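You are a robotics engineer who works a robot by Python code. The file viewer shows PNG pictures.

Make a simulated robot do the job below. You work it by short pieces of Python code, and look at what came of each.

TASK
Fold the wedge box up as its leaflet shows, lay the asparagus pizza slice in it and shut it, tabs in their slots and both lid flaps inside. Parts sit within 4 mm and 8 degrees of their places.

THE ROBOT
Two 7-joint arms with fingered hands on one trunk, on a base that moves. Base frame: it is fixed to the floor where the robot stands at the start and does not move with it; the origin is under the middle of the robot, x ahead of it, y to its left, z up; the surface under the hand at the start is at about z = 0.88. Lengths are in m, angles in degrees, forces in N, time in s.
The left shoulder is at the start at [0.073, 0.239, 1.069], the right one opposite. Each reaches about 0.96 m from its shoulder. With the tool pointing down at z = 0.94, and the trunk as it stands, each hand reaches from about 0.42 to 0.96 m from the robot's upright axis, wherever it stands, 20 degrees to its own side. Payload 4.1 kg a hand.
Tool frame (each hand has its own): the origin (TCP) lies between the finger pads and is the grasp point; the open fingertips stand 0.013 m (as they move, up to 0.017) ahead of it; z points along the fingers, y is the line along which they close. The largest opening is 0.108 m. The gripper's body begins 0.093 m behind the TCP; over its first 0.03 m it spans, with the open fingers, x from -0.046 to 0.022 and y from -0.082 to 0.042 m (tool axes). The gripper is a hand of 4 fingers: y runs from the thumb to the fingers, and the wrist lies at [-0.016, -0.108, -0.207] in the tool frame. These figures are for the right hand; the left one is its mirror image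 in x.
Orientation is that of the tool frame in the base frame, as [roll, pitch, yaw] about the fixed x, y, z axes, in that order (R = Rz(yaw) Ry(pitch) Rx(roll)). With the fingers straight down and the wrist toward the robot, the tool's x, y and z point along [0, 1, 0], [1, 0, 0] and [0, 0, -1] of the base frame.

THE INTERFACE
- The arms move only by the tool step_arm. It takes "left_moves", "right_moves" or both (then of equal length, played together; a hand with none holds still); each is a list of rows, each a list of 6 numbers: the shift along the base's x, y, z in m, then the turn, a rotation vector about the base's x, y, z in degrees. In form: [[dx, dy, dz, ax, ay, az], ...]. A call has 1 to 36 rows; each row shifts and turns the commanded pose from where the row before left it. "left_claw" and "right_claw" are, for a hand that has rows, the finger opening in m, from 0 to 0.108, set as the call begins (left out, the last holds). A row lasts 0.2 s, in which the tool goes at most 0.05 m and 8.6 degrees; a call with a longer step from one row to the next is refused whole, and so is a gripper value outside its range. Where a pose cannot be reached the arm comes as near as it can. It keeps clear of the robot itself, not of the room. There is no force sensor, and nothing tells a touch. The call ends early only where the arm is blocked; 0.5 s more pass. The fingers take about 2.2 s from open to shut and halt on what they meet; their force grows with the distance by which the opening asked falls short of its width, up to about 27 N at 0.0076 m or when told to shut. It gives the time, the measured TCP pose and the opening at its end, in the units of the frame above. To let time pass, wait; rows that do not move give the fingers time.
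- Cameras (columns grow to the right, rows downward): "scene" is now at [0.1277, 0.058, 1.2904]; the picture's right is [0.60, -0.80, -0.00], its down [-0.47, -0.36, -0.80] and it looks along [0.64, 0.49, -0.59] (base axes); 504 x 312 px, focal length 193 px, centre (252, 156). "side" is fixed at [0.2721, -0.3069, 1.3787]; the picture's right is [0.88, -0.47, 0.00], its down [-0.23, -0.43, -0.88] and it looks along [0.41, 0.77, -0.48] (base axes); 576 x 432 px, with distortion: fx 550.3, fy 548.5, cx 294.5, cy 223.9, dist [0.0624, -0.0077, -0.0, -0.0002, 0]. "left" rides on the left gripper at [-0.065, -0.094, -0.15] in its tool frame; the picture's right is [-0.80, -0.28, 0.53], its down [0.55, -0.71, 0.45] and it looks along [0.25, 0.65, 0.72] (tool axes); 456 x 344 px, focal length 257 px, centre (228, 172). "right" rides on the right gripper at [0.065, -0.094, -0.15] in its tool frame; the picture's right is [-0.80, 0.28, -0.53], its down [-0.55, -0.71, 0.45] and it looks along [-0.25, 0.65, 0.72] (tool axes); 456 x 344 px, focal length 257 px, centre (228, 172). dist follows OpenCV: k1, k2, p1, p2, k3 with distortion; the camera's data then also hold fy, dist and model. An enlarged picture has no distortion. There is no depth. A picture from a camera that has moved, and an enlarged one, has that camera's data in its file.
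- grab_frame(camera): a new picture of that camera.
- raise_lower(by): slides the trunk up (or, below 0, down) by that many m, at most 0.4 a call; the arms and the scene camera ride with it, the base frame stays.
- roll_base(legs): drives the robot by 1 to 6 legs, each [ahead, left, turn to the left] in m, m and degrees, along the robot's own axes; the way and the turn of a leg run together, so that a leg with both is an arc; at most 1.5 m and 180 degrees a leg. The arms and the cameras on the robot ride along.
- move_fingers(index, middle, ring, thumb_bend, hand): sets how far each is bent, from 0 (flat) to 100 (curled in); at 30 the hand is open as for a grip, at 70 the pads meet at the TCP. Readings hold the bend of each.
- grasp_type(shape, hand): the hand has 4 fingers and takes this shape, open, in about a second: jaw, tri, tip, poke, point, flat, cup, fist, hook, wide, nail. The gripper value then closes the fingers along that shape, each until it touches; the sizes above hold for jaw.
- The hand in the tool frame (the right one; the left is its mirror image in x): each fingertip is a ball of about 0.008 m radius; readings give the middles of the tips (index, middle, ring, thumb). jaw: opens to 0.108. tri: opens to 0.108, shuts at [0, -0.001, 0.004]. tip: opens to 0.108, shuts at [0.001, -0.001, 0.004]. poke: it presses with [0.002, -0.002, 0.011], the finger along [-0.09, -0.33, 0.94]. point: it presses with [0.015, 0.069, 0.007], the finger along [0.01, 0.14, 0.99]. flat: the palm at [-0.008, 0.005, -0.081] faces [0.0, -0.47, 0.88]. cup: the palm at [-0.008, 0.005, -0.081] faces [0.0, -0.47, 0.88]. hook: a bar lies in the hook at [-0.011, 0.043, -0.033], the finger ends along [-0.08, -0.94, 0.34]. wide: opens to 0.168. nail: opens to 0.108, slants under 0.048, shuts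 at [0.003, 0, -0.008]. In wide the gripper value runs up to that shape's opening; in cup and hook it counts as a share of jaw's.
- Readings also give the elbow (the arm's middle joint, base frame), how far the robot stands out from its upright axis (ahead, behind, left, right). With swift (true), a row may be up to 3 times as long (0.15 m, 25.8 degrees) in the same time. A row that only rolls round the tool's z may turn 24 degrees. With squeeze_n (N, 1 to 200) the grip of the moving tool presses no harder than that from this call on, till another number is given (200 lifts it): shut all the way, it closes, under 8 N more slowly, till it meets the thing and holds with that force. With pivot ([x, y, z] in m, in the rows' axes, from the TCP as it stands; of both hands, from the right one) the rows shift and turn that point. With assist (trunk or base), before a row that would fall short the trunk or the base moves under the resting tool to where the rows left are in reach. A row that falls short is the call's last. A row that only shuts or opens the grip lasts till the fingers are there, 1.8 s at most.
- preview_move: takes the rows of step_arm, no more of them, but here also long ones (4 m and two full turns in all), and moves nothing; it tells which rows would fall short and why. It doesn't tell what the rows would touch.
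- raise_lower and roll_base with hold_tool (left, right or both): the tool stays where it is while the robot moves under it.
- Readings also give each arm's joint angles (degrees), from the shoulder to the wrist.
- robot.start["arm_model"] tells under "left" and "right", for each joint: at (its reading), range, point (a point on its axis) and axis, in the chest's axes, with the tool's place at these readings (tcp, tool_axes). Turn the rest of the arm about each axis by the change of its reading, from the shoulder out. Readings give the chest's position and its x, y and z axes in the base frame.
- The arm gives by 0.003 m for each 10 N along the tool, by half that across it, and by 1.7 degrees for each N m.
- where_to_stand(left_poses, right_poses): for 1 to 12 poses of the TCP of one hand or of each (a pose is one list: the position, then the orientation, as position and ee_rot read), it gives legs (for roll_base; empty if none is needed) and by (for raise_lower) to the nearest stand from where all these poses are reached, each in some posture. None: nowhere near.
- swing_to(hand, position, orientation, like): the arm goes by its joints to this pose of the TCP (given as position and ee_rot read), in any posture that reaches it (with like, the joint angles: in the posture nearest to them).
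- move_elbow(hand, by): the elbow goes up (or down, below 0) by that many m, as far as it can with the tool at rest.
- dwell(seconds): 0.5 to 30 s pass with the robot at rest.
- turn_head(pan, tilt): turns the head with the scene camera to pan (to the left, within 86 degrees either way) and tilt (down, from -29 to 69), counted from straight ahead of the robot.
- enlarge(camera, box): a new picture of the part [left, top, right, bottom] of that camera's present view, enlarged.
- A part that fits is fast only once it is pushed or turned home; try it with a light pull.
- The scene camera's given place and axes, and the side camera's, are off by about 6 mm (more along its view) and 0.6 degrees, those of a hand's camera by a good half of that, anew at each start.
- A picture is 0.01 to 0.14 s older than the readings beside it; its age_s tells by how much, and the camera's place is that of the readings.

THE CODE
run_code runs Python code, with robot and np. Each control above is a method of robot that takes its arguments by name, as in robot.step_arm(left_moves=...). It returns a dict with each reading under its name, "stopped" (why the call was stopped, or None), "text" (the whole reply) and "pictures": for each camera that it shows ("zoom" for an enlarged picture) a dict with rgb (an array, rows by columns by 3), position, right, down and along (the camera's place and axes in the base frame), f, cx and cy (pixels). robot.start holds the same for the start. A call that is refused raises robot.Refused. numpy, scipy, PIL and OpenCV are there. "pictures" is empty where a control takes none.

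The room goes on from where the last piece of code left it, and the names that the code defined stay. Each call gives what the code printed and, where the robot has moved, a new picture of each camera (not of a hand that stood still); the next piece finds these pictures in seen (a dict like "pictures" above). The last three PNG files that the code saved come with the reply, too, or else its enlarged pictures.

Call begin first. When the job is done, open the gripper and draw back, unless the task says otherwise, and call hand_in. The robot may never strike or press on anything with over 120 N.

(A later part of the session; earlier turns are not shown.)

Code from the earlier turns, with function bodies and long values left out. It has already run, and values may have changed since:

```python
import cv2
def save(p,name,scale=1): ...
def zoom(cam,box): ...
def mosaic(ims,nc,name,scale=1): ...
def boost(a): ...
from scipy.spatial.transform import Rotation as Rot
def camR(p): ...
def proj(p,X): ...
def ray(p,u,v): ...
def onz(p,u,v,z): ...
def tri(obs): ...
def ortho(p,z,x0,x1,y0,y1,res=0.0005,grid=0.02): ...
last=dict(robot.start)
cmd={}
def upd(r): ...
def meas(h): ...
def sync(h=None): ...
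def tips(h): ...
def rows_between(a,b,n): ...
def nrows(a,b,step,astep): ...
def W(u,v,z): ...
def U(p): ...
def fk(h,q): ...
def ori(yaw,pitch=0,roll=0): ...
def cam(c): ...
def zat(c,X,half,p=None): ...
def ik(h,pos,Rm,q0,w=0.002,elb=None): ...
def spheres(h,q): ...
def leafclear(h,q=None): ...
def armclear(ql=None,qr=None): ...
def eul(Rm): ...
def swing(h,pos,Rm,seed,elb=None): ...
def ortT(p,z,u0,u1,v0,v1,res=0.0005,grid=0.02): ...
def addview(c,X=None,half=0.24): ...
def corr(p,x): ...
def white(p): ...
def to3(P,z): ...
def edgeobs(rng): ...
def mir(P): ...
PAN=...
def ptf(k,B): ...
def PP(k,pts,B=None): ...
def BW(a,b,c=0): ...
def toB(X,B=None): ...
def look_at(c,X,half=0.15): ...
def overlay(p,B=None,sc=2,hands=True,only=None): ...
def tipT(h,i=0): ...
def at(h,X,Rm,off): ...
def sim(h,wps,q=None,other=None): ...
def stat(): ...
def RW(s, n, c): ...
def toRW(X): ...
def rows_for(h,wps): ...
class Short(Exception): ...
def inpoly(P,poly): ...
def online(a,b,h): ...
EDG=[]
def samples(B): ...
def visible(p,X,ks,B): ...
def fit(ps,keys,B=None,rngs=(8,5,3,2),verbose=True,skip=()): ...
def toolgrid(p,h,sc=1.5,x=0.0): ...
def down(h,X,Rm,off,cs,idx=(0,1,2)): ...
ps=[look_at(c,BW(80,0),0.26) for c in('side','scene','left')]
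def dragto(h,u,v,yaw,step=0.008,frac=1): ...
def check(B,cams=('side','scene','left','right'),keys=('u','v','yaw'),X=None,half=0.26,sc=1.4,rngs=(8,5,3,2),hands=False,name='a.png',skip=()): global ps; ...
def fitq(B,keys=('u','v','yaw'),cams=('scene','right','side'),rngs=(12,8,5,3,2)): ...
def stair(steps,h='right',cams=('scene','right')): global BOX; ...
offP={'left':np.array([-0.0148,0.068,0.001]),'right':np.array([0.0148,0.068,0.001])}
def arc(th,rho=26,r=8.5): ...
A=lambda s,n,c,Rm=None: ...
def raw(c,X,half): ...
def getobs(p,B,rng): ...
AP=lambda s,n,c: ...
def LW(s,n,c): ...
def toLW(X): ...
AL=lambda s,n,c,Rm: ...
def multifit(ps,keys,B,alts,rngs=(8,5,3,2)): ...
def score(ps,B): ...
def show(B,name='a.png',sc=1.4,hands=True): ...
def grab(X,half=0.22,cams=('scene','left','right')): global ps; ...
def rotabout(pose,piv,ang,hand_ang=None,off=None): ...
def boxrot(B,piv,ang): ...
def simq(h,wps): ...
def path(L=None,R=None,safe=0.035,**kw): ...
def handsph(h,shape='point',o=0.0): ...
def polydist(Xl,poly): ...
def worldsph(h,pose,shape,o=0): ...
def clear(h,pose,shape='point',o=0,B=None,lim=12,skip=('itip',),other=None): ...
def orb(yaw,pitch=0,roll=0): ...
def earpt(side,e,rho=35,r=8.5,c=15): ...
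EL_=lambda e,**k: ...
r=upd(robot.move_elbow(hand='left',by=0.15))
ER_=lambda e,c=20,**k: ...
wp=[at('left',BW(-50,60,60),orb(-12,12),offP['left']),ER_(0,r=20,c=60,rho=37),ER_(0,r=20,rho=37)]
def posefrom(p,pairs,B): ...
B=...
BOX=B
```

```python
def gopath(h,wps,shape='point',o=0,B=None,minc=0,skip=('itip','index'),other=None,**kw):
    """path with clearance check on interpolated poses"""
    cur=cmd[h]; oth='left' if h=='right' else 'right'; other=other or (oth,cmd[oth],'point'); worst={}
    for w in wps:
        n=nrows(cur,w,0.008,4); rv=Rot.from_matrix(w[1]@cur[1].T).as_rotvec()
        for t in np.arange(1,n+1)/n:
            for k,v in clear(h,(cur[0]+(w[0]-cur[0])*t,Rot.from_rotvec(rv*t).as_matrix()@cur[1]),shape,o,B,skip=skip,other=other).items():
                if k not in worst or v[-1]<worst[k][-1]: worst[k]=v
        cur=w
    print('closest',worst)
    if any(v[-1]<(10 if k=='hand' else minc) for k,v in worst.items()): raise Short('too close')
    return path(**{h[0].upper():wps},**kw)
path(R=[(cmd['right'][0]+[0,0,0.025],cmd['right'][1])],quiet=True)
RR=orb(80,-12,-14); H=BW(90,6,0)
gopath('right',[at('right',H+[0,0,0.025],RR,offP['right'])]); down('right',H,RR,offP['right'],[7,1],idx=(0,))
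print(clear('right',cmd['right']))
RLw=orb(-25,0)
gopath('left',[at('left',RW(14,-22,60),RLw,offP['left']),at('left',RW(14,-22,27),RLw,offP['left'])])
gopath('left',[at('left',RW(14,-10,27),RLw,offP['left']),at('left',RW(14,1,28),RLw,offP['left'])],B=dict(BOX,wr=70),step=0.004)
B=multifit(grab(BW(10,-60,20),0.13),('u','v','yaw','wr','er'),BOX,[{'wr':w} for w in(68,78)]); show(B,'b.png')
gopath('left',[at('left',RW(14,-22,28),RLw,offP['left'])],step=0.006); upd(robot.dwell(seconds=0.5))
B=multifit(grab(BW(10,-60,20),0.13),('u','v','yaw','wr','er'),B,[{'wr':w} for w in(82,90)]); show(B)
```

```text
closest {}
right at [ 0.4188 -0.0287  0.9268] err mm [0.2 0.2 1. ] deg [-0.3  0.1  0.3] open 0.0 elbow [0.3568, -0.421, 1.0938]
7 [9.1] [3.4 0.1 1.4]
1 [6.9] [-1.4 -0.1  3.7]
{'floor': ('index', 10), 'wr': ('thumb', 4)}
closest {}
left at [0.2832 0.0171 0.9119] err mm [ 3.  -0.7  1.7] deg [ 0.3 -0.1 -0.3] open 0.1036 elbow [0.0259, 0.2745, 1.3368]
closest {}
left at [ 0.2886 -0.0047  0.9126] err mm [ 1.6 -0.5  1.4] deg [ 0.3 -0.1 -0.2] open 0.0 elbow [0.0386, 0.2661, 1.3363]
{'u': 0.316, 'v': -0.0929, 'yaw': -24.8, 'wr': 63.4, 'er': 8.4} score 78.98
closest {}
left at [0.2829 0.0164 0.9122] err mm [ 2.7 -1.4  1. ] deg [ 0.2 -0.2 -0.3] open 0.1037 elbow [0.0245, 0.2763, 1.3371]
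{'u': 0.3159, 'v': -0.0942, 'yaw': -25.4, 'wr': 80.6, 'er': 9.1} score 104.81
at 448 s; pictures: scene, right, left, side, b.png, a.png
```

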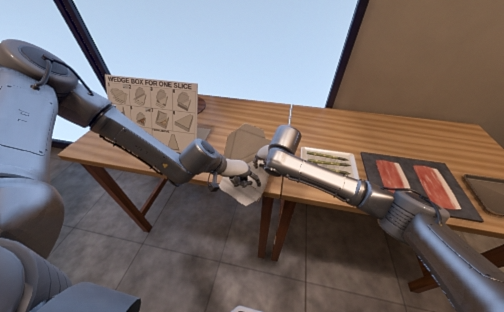

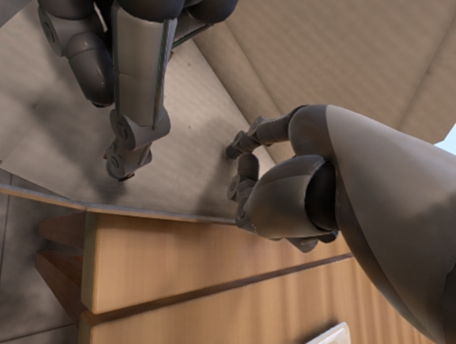

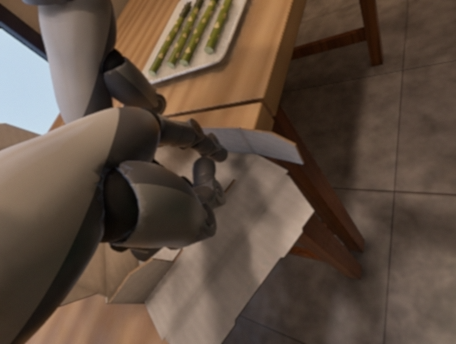

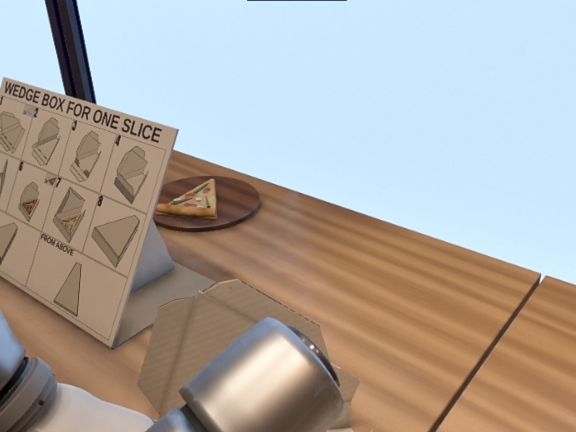

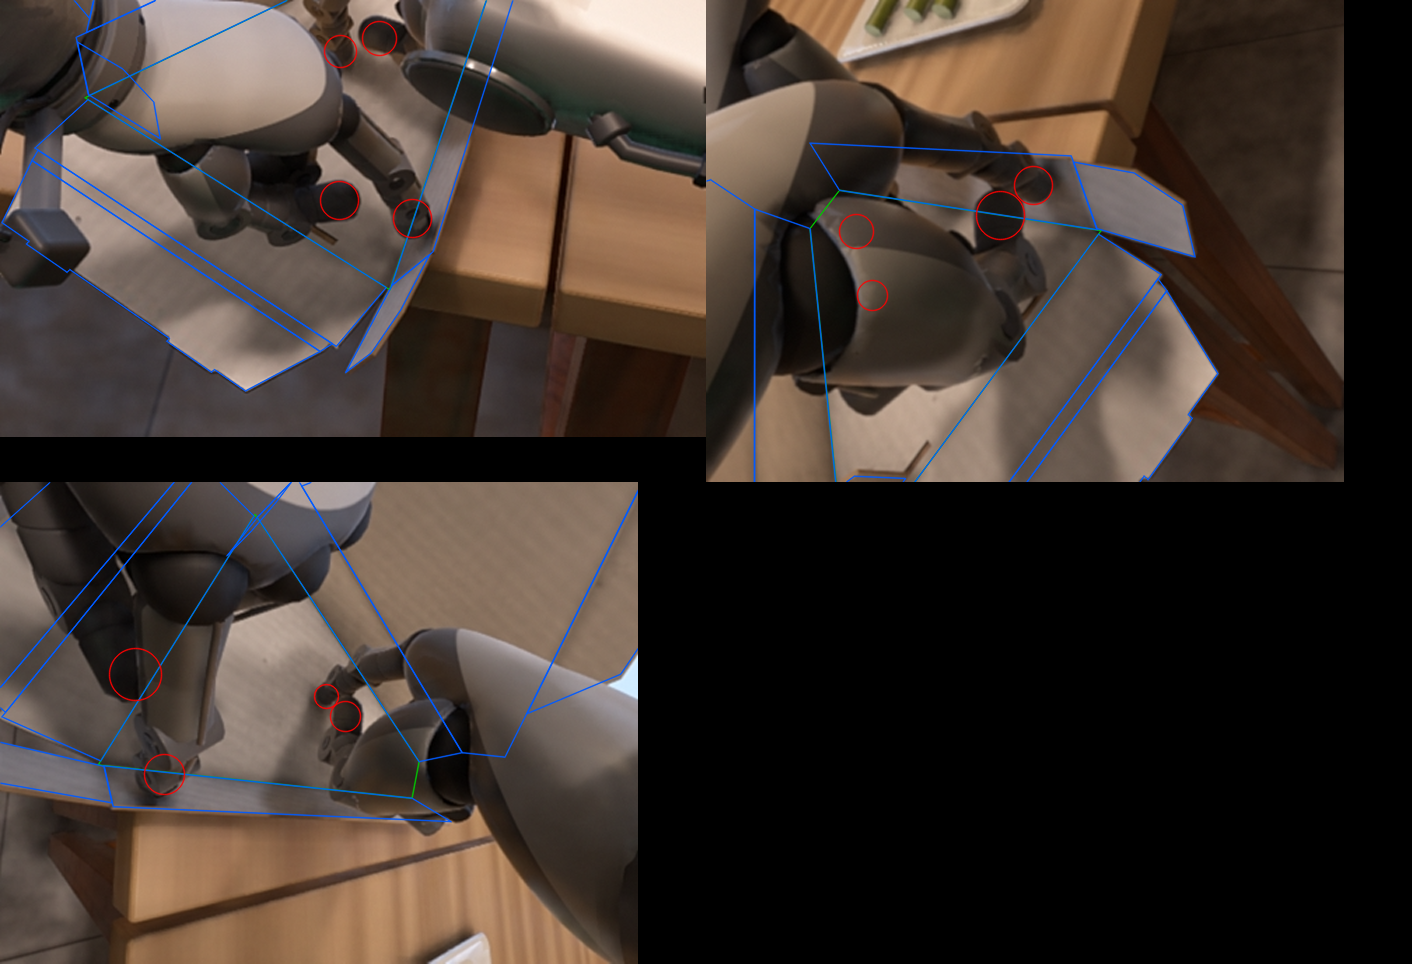

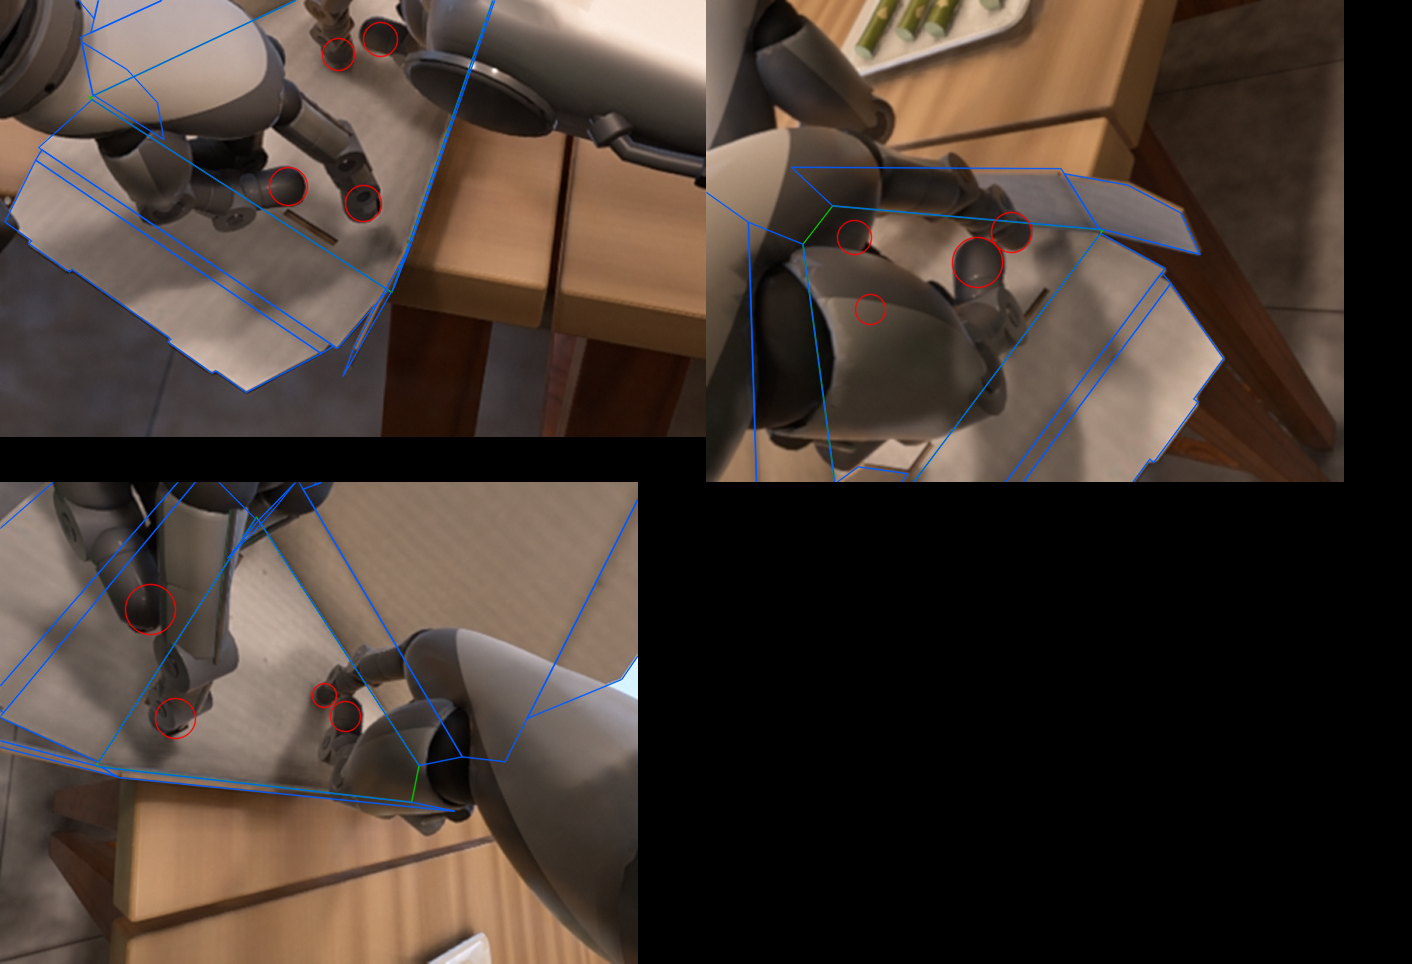

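```python
BOX=B
ER_=lambda e,c=17,y=-5,**k: at('left',earpt(-1,e,c=c,**k),orb(y,5),offP['left'])
gopath('left',[at('left',RW(-5,-22,50),RLw,offP['left']),ER_(5,r=22,c=48,rho=38),ER_(5,r=22,rho=38,c=15)])
gopath('left',[ER_(e,rho=37,c=15+e*0.08) for e in(5,15,25,35,45)],B=dict(BOX,er=45),step=0.005,minc=-3)
B=multifit(grab(BW(0,-60,20),0.13),('u','v','yaw','wr','er'),BOX,[{'er':e,'wr':84} for e in(20,33,45)]); show(B)
```

```text
closest {}
left at [ 0.2304 -0.058   0.8936] err mm [ 2.6 -1.3  1.3] deg [ 0.1 -0.1 -0.4] open 0.1037 elbow [0.0524, 0.2627, 1.2573]
closest {}
left at [ 0.226  -0.0174  0.8978] err mm [2.1 0.  1.9] deg [ 0.1 -0.1 -0.5] open 0.0 elbow [0.0108, 0.2849, 1.2694]
{'u': 0.3153, 'v': -0.0935, 'yaw': -25.4, 'wr': 92.9, 'er': 40.9} score 117.26
at 453 s; pictures: scene, left, side, a.png
```

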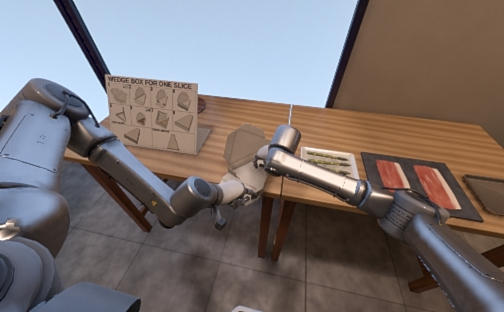

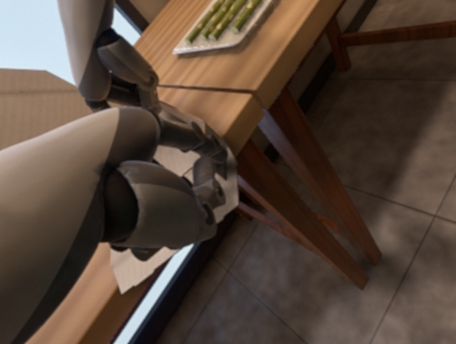

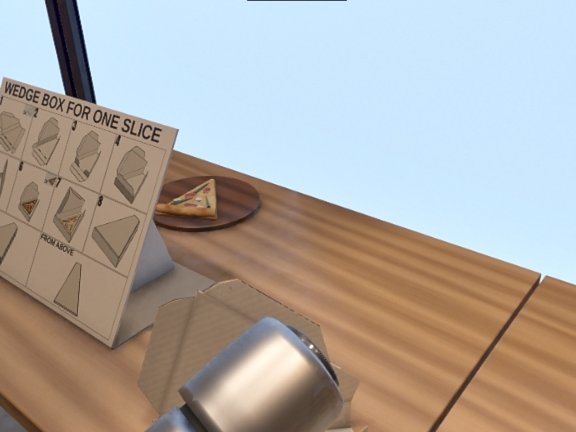

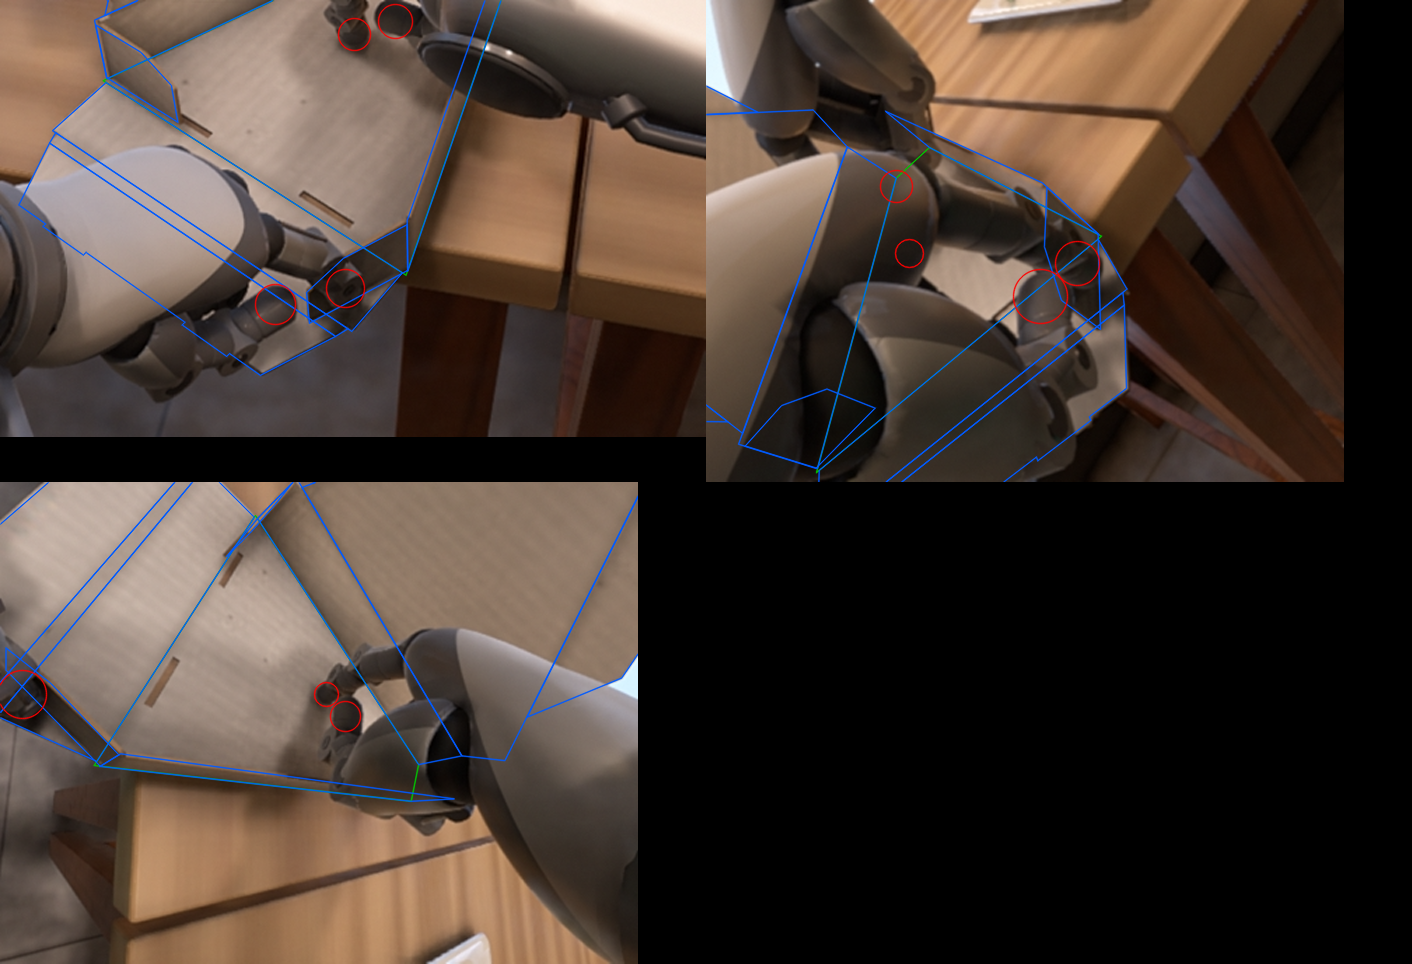

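```python
BOX=B
gopath('left',[ER_(e,rho=37,c=max(12,19-(e-45)*0.15),y=-8) for e in(57,70,82,95,108,120,132,140,147)],B=dict(BOX,er=147),step=0.006,minc=-3); upd(robot.dwell(seconds=1.5))
B=multifit(grab(BW(0,-50,20),0.13),('u','v','yaw','wr','er'),BOX,[{'er':e,'wr':86} for e in(135,146)]); show(B,'b.png')
path(L=[ER_(e,rho=37,c=13,y=-8) for e in(135,120,105,90,75)]+[at('left',BW(-65,0,55),orb(-10,5),offP['left'])],step=0.01,quiet=True); upd(robot.dwell(seconds=0.7))
B=multifit(grab(BW(0,0,20),0.15),('u','v','yaw','wr','er','wl','el'),B,[{'er':e,'wr':w} for e in(95,105) for w in(82,90)]); show(B)
```

```text
closest {}
left at [0.2798 0.0095 0.8911] err mm [ 1.3 -0.5  1.8] deg [ 0.2 -0.2 -0. ] open 0.1036 elbow [0.0212, 0.284, 1.2921]
{'u': 0.3164, 'v': -0.0964, 'yaw': -24.5, 'wr': 84.9, 'er': 140.1} score 114.56
{'u': 0.3161, 'v': -0.0966, 'yaw': -24.2, 'wr': 84.1, 'er': 100.7, 'wl': 81.8, 'el': 105.0} score 150.02
at 463 s; pictures: scene, left, side, b.png, a.png
```

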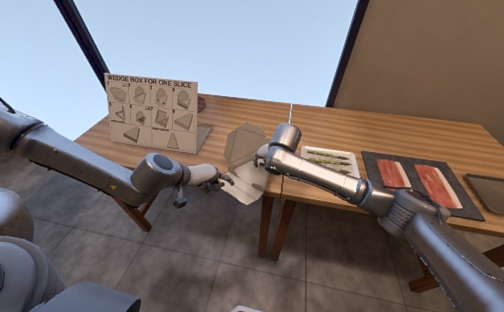

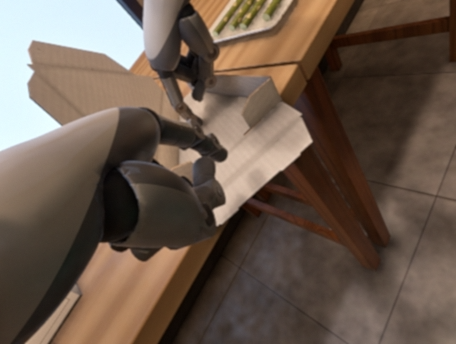

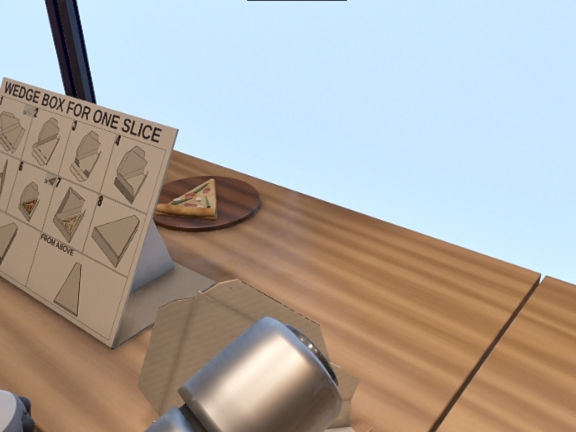

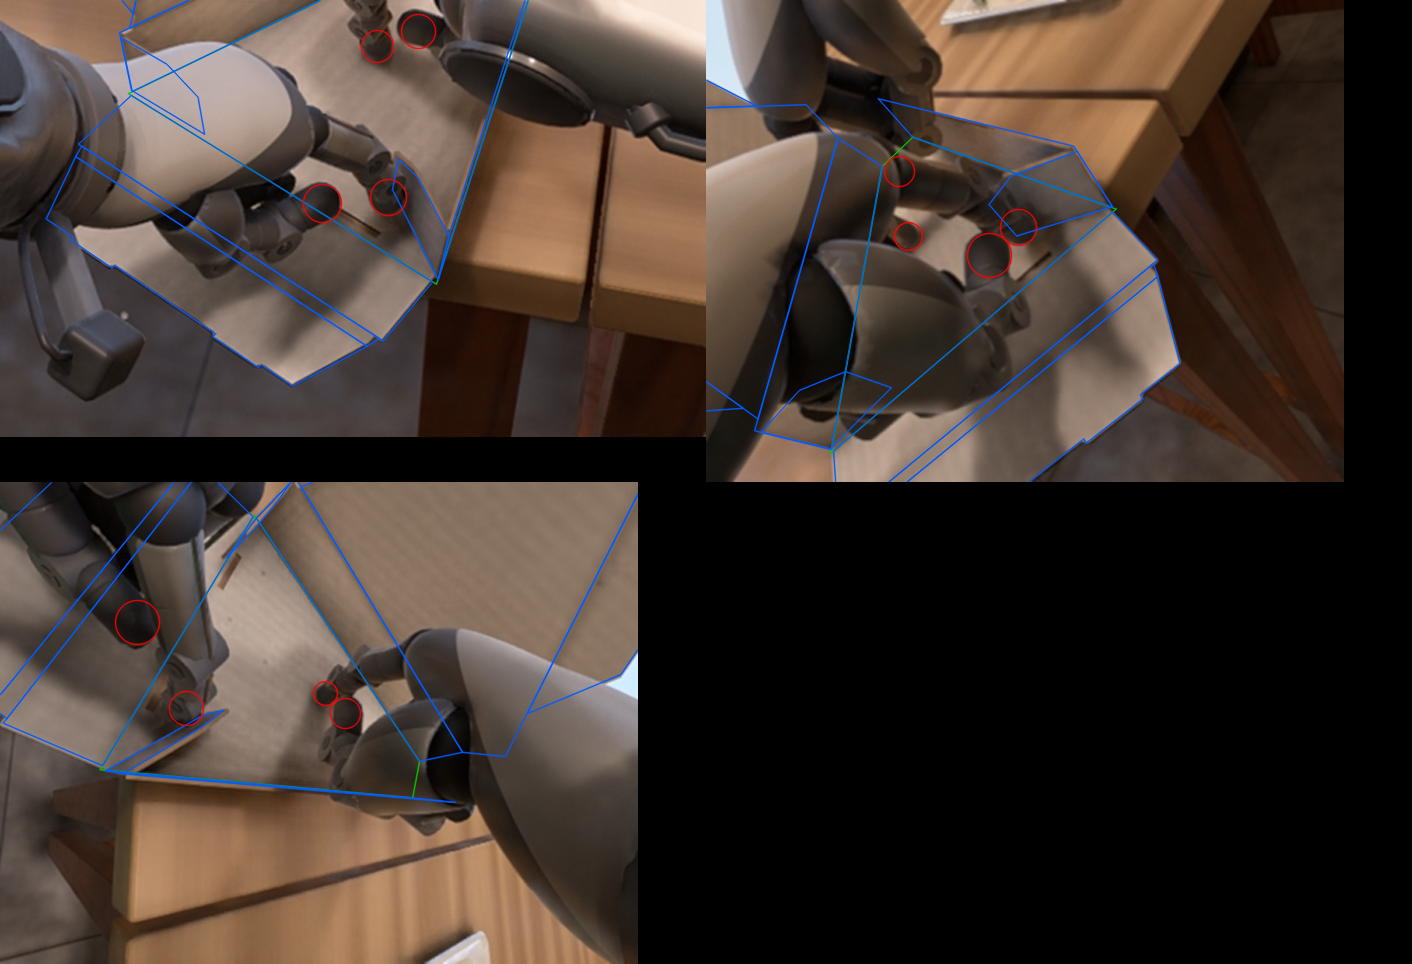

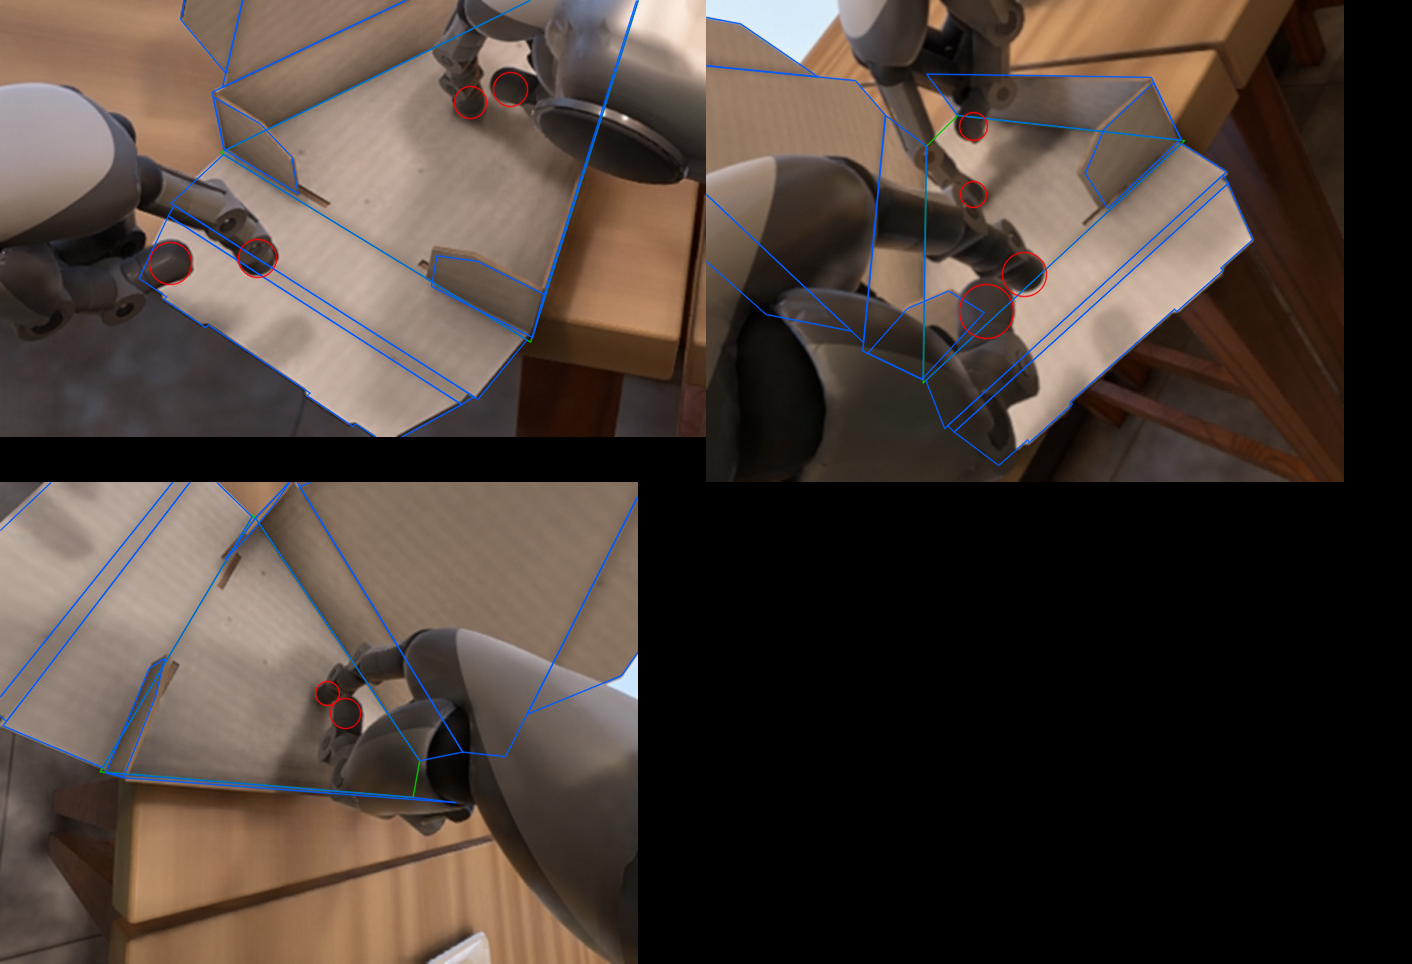

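```python
BOX=dict(B,wr=81,er=103)
path(R=[(cmd['right'][0]+[0,0,0.022],cmd['right'][1])],quiet=True)
r=upd(robot.roll_base(legs=[[-0.10,0,0]],hold_tool='both')); print(r['stopped'],U([*last['robot x, y, heading'][:2],0]),[(meas(h)[0]-cmd[h][0]).round(4) for h in cmd]); sync()
print(last['left_joint angles'],last['right_joint angles'])
upd(robot.turn_head(pan=10,tilt=42))
BOX=multifit(grab(BW(0,0,20),0.17),('u','v','yaw','wr','er','wl','el'),BOX,[{}]); show(BOX)
def ortB(p,a0,a1,b0,b1,c=0.8,res=0.1):
    A_,B_=np.meshgrid(np.arange(a1,a0,-res),np.arange(b1,b0,-res),indexing='ij')
    uv=proj(p,PP('floor',np.stack([A_,B_,np.full_like(A_,c)],-1))).astype(np.float32)
    im=cv2.remap(p['rgb'],uv[...,0]-.5,uv[...,1]-.5,cv2.INTER_CUBIC).copy()
    for a in range(int(np.ceil(a0/5)*5),int(a1),5):
        y=int((a1-a)/res); cv2.line(im,(0,y),(20,y),(0,0,255),1); cv2.putText(im,str(a),(22,y+4),0,0.4,(0,0,255),1)
    return im
save(ortB(look_at('left',BW(-35,-40,0),0.06),-82,14,-90,0),'b.png')
```

```text
None [-0.3535 -0.2378  0.    ] [array([ 0.0019,  0.0007, -0.0003]), array([-0.0001,  0.0004,  0.0013])]
[85.0, 72.5, -125.2, 120.4, -4.4, -22.4, 101.0] [64.3, 16.0, -60.7, 75.5, 46.7, -70.6, 6.3]
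{'u': 0.3146, 'v': -0.0958, 'yaw': -24.6, 'wr': 82.9, 'er': 100.6, 'wl': 81.7, 'el': 104.2} score 176.17
at 467 s; pictures: scene, right, side, a.png, b.png
```

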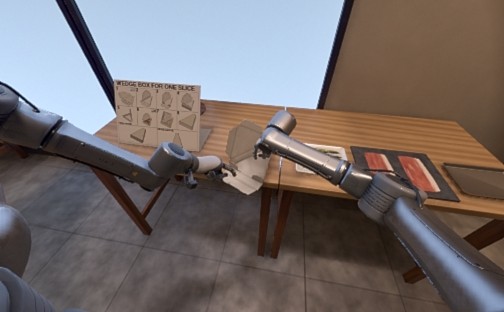

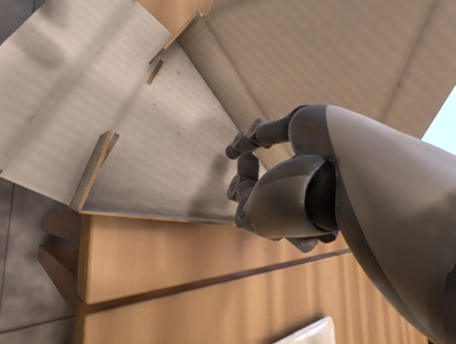

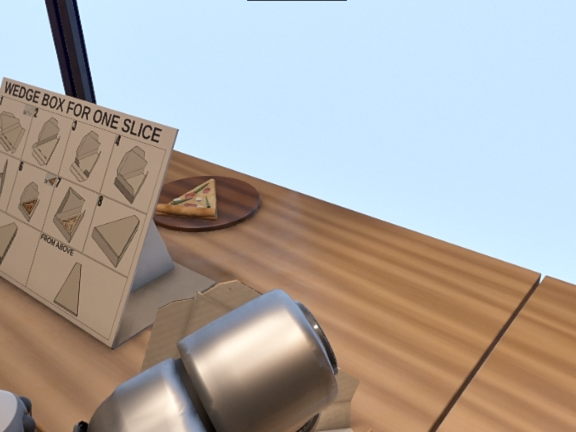

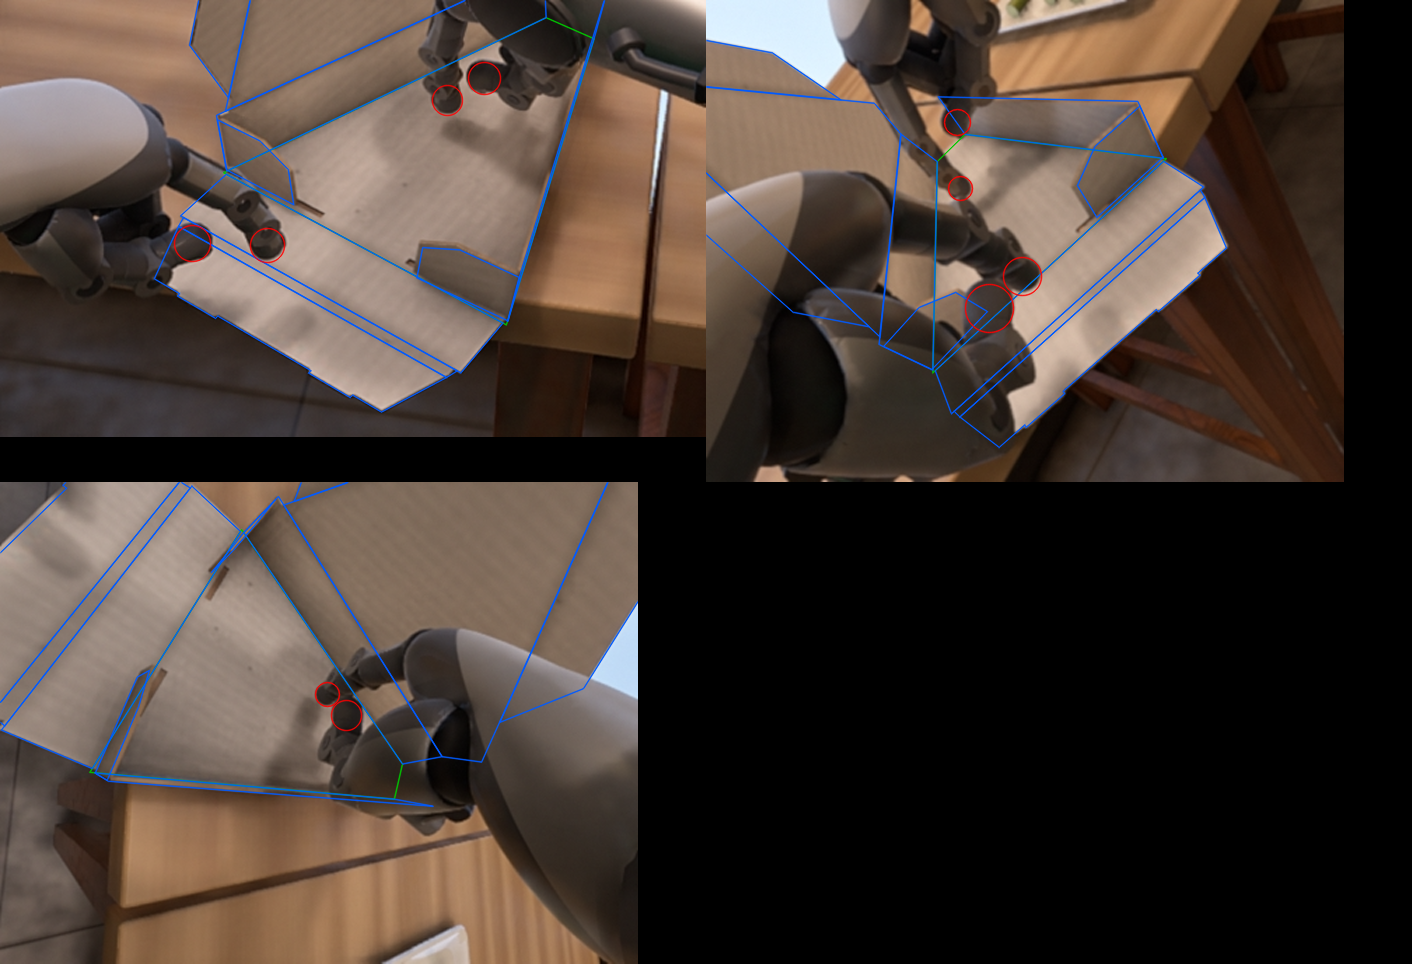

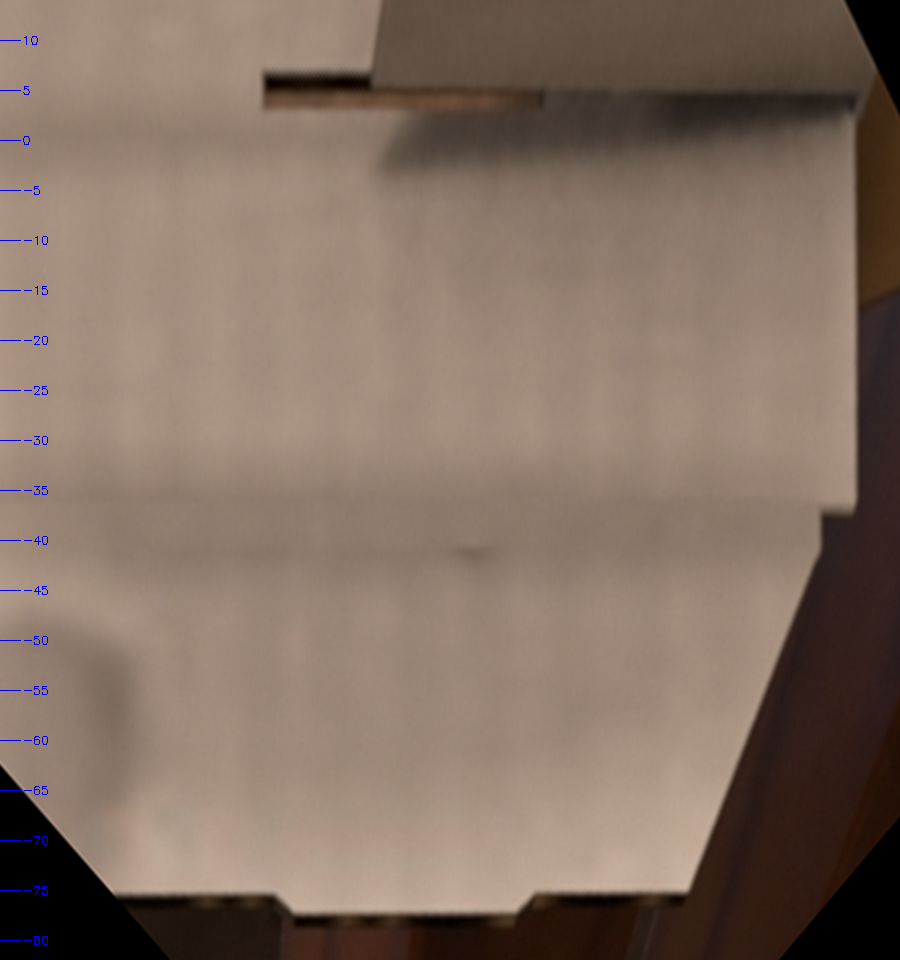

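```python
PAN['sp']=('end',((-36,-85),(-36,85)),[(-36,82),(-41,82),(-41,-82),(-36,-82)])
PAN['inn']=('sp',((-41,-85),(-41,85)),[(-41,82),(-75.3,68.6),(-75.3,53),(-77.3,51.5),(-77.3,29),(-75.3,27.5),(-75.3,-27.5),(-77.3,-29),(-77.3,-51.5),(-75.3,-53),(-75.3,-68.6),(-41,-82)])
def mkedges():
    EDG.clear()
    for k,(par,hg,poly) in PAN.items():
        for a,b in zip(poly,poly[1:]+poly[:1]):
            if np.linalg.norm(np.subtract(a,b))<10: continue
            if hg and online(a,b,hg): EDG.append((k,a,b,k)); continue
            ch=[c for c in PAN if PAN[c][0]==k and online(a,b,PAN[c][1])]
            if ch and ch[0]!='fs': continue
            if ch: a,b=((234,73),(211.4,108.4))
            EDG.append((k,a,b,None))
mkedges(); BOX['wr']=81.5; BOX['er']=103
RR=orb(80,-12,-14); H=BW(88,4,0)
gopath('right',[at('right',H+[0,0,0.02],RR,offP['right'])],quiet=True); down('right',H,RR,offP['right'],[7,1],idx=(0,))
path(L=[at('left',BW(-130,20,110),orb(-10,15),offP['left'])],quiet=True)
swing('left',*at('left',BW(-130,10,90),orb(-8,35),offP['left']),[10,50,-30,120,30,-50,10],elb=1.03)
EW=lambda t,rho,r,p,b=-5: at('left',BW(-arc(t,rho,r)[0],b,arc(t,rho,r)[1]),orb(-8,p),offP['left'])
gopath('left',[EW(0,105,22,42),EW(0,62,22,42)],minc=-3,step=0.015); print(last['left_joint angles'],U(last['left_elbow'])); stat()
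show(multifit(grab(BW(-20,0,10),0.17),('u','v','yaw','end'),BOX,[{}]))
```

```text
closest {}
7 [8.4] [ 0.3 -0.1  0.1]
1 [6.8] [0.2 0.2 3.5]
plan [ -8.  52. -24. 130.  18. -23.  25.] 0.002 leaf 0.295 arms 0.096
None [-8.4, 52.3, -24.5, 130.3, 16.5, -22.7, 26.1] [0.16   0.01   0.9328]
closest {}
left at [0.217  0.0535 0.8145] err mm [-0.1 -0.4 -0.9] deg [ 0.1 -0.3  0. ] open 0.0003 elbow [-0.3316, 0.0873, 0.9444]
[-2.4, 35.4, -31.5, 104.8, 12.9, -4.0, 15.4] [-0.2719  0.209   0.9444]
leaf L/R 0.241 0.283 arms 0.194
{'u': 0.3142, 'v': -0.0952, 'yaw': -24.4, 'end': 3.0} score 162.45
at 477 s; pictures: scene, right, left, side, a.png
```

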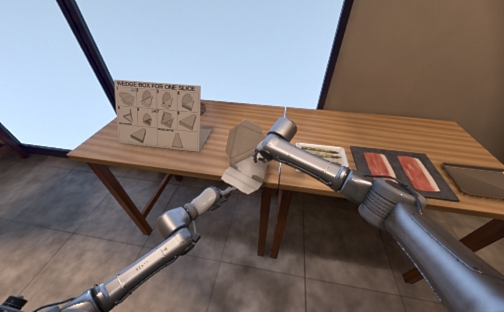

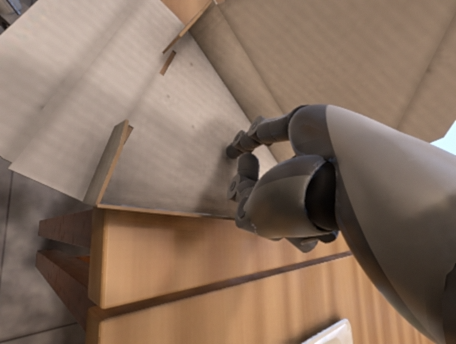

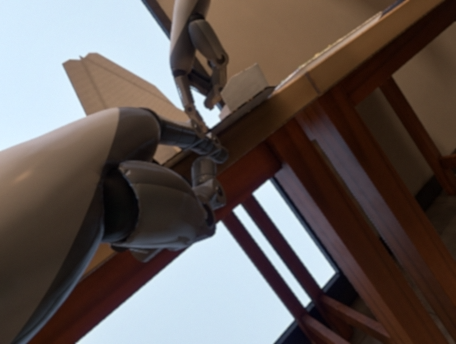

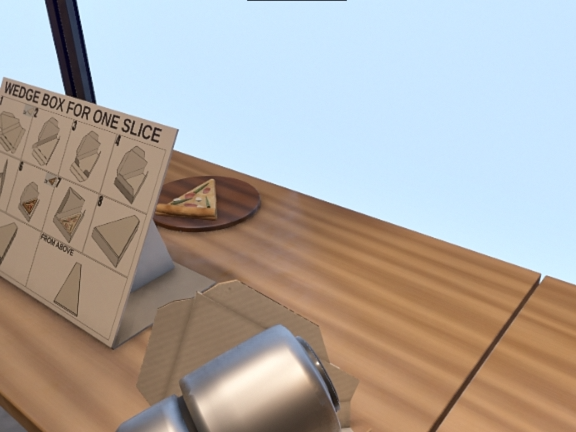

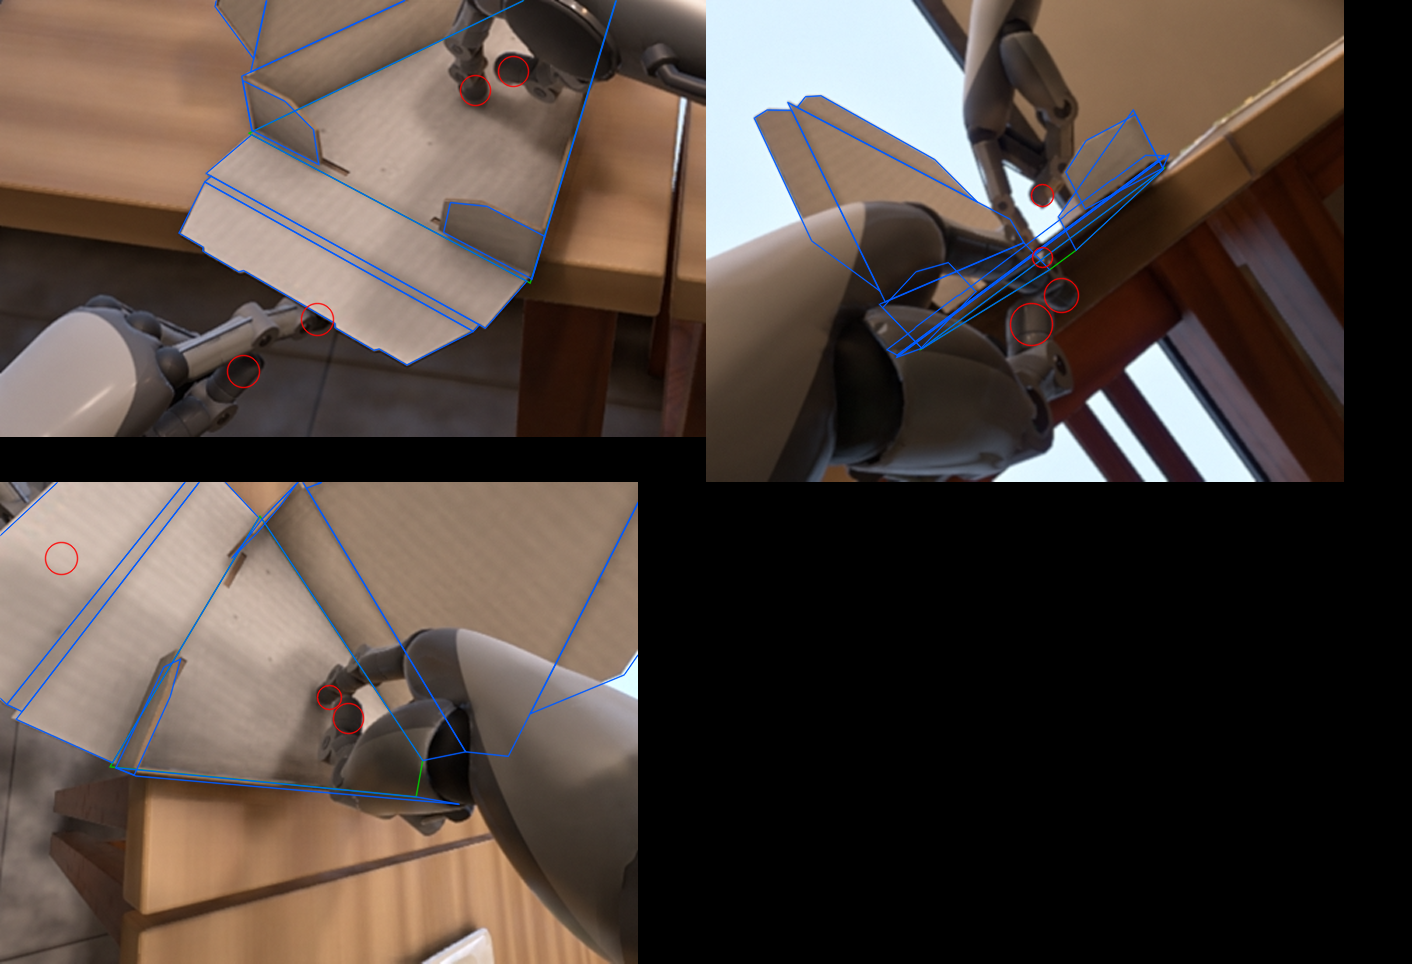

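```python
wp=[EW(t,62-t*0.05,max(8.5,22-t*0.35),42-t*0.3) for t in(8,16,25,35,45,55,65,75,85)]
path(L=wp,step=0.006); print(toB(tips('left')[0]),last['left_joint angles'])
B=multifit(grab(BW(0,0,30),0.17),('u','v','yaw','end','sp','inn'),BOX,[{'end':e,'sp':s,'inn':s} for e,s in((70,15),(78,8),(85,3),(62,20))]); show(B)
```

```text
left at [0.2521 0.054  0.9228] err mm [ 0.6 -0.8  2.2] deg [ 0.2 -0.  -0.3] open 0.0003 elbow [-0.2253, 0.1905, 1.0267]
[-12.7844  -6.7788  60.2497] [19.9, 47.8, -36.7, 121.5, 29.0, -51.1, 27.0]
{'u': 0.3126, 'v': -0.0944, 'yaw': -24.0, 'end': 80.3, 'sp': 4.4, 'inn': 13.7} score 128.67
at 482 s; pictures: scene, left, side, a.png
```

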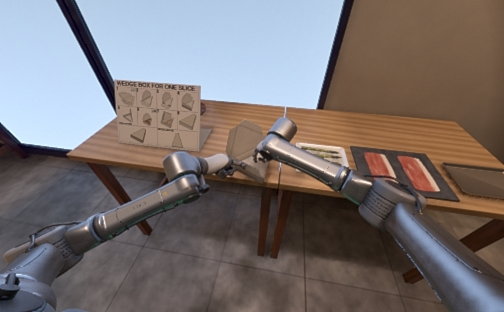

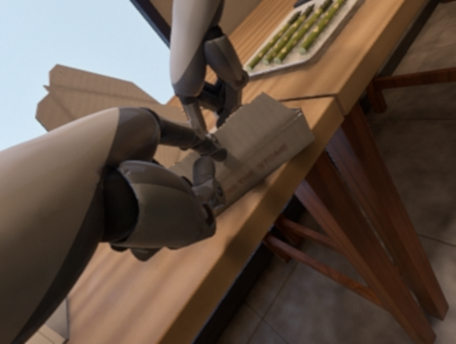

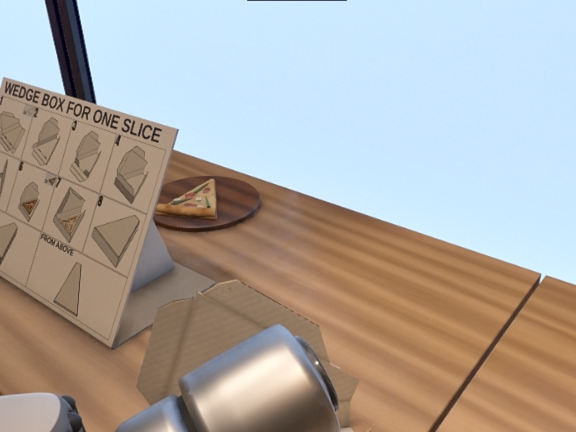

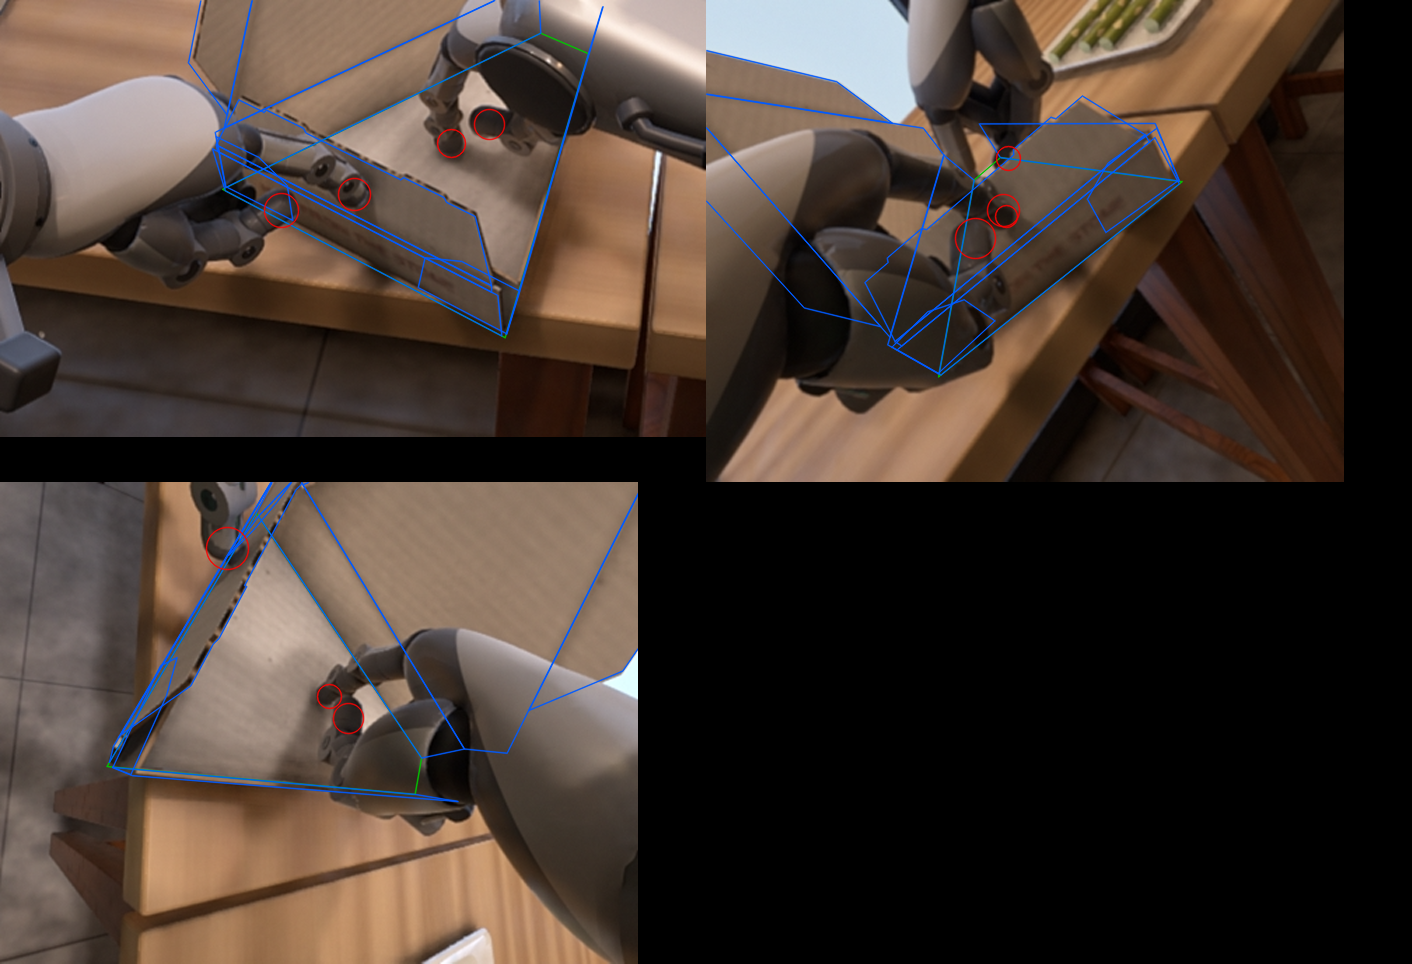

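```python
BOX=dict(B,end=78,sp=10,inn=10)
def innpt(phi,d=23,b=-5,r=8.6,end=90): return PP('inn',[-41-d,b,-r],dict(BOX,end=end,sp=phi/2,inn=phi/2))
IN=lambda phi,p,**k: at('left',innpt(phi,**k),orb(-8,p),offP['left'])
gopath('left',[IN(f,16-f*0.14) for f in(15,30,45,60,75,90)],B=dict(BOX,end=90,sp=45,inn=45),step=0.005); print(toB(tips('left')[0]),tipT('left'))
B=multifit(grab(BW(10,0,30),0.15),('u','v','yaw','end','sp','inn'),BOX,[{'end':e,'sp':s,'inn':i} for e,s,i in((90,45,40),(95,50,30),(100,40,30),(90,60,20))]); show(B)
save(look_at('scene',BW(5,-70,30),0.05),'b.png',2)
```

```text
closest {}
left at [0.2874 0.0544 0.931 ] err mm [0.9 0.3 3.7] deg [-0.  -0.9 -0.3] open 0.0003 elbow [-0.1483, 0.1993, 1.0594]
[30.4792 -6.2773 55.8365] [-0.0156  0.0716 -0.0017]
{'u': 0.3136, 'v': -0.0943, 'yaw': -23.5, 'end': 104.5, 'sp': 38.5, 'inn': 5.8} score 121.07
at 485 s; pictures: scene, left, side, a.png, b.png
```

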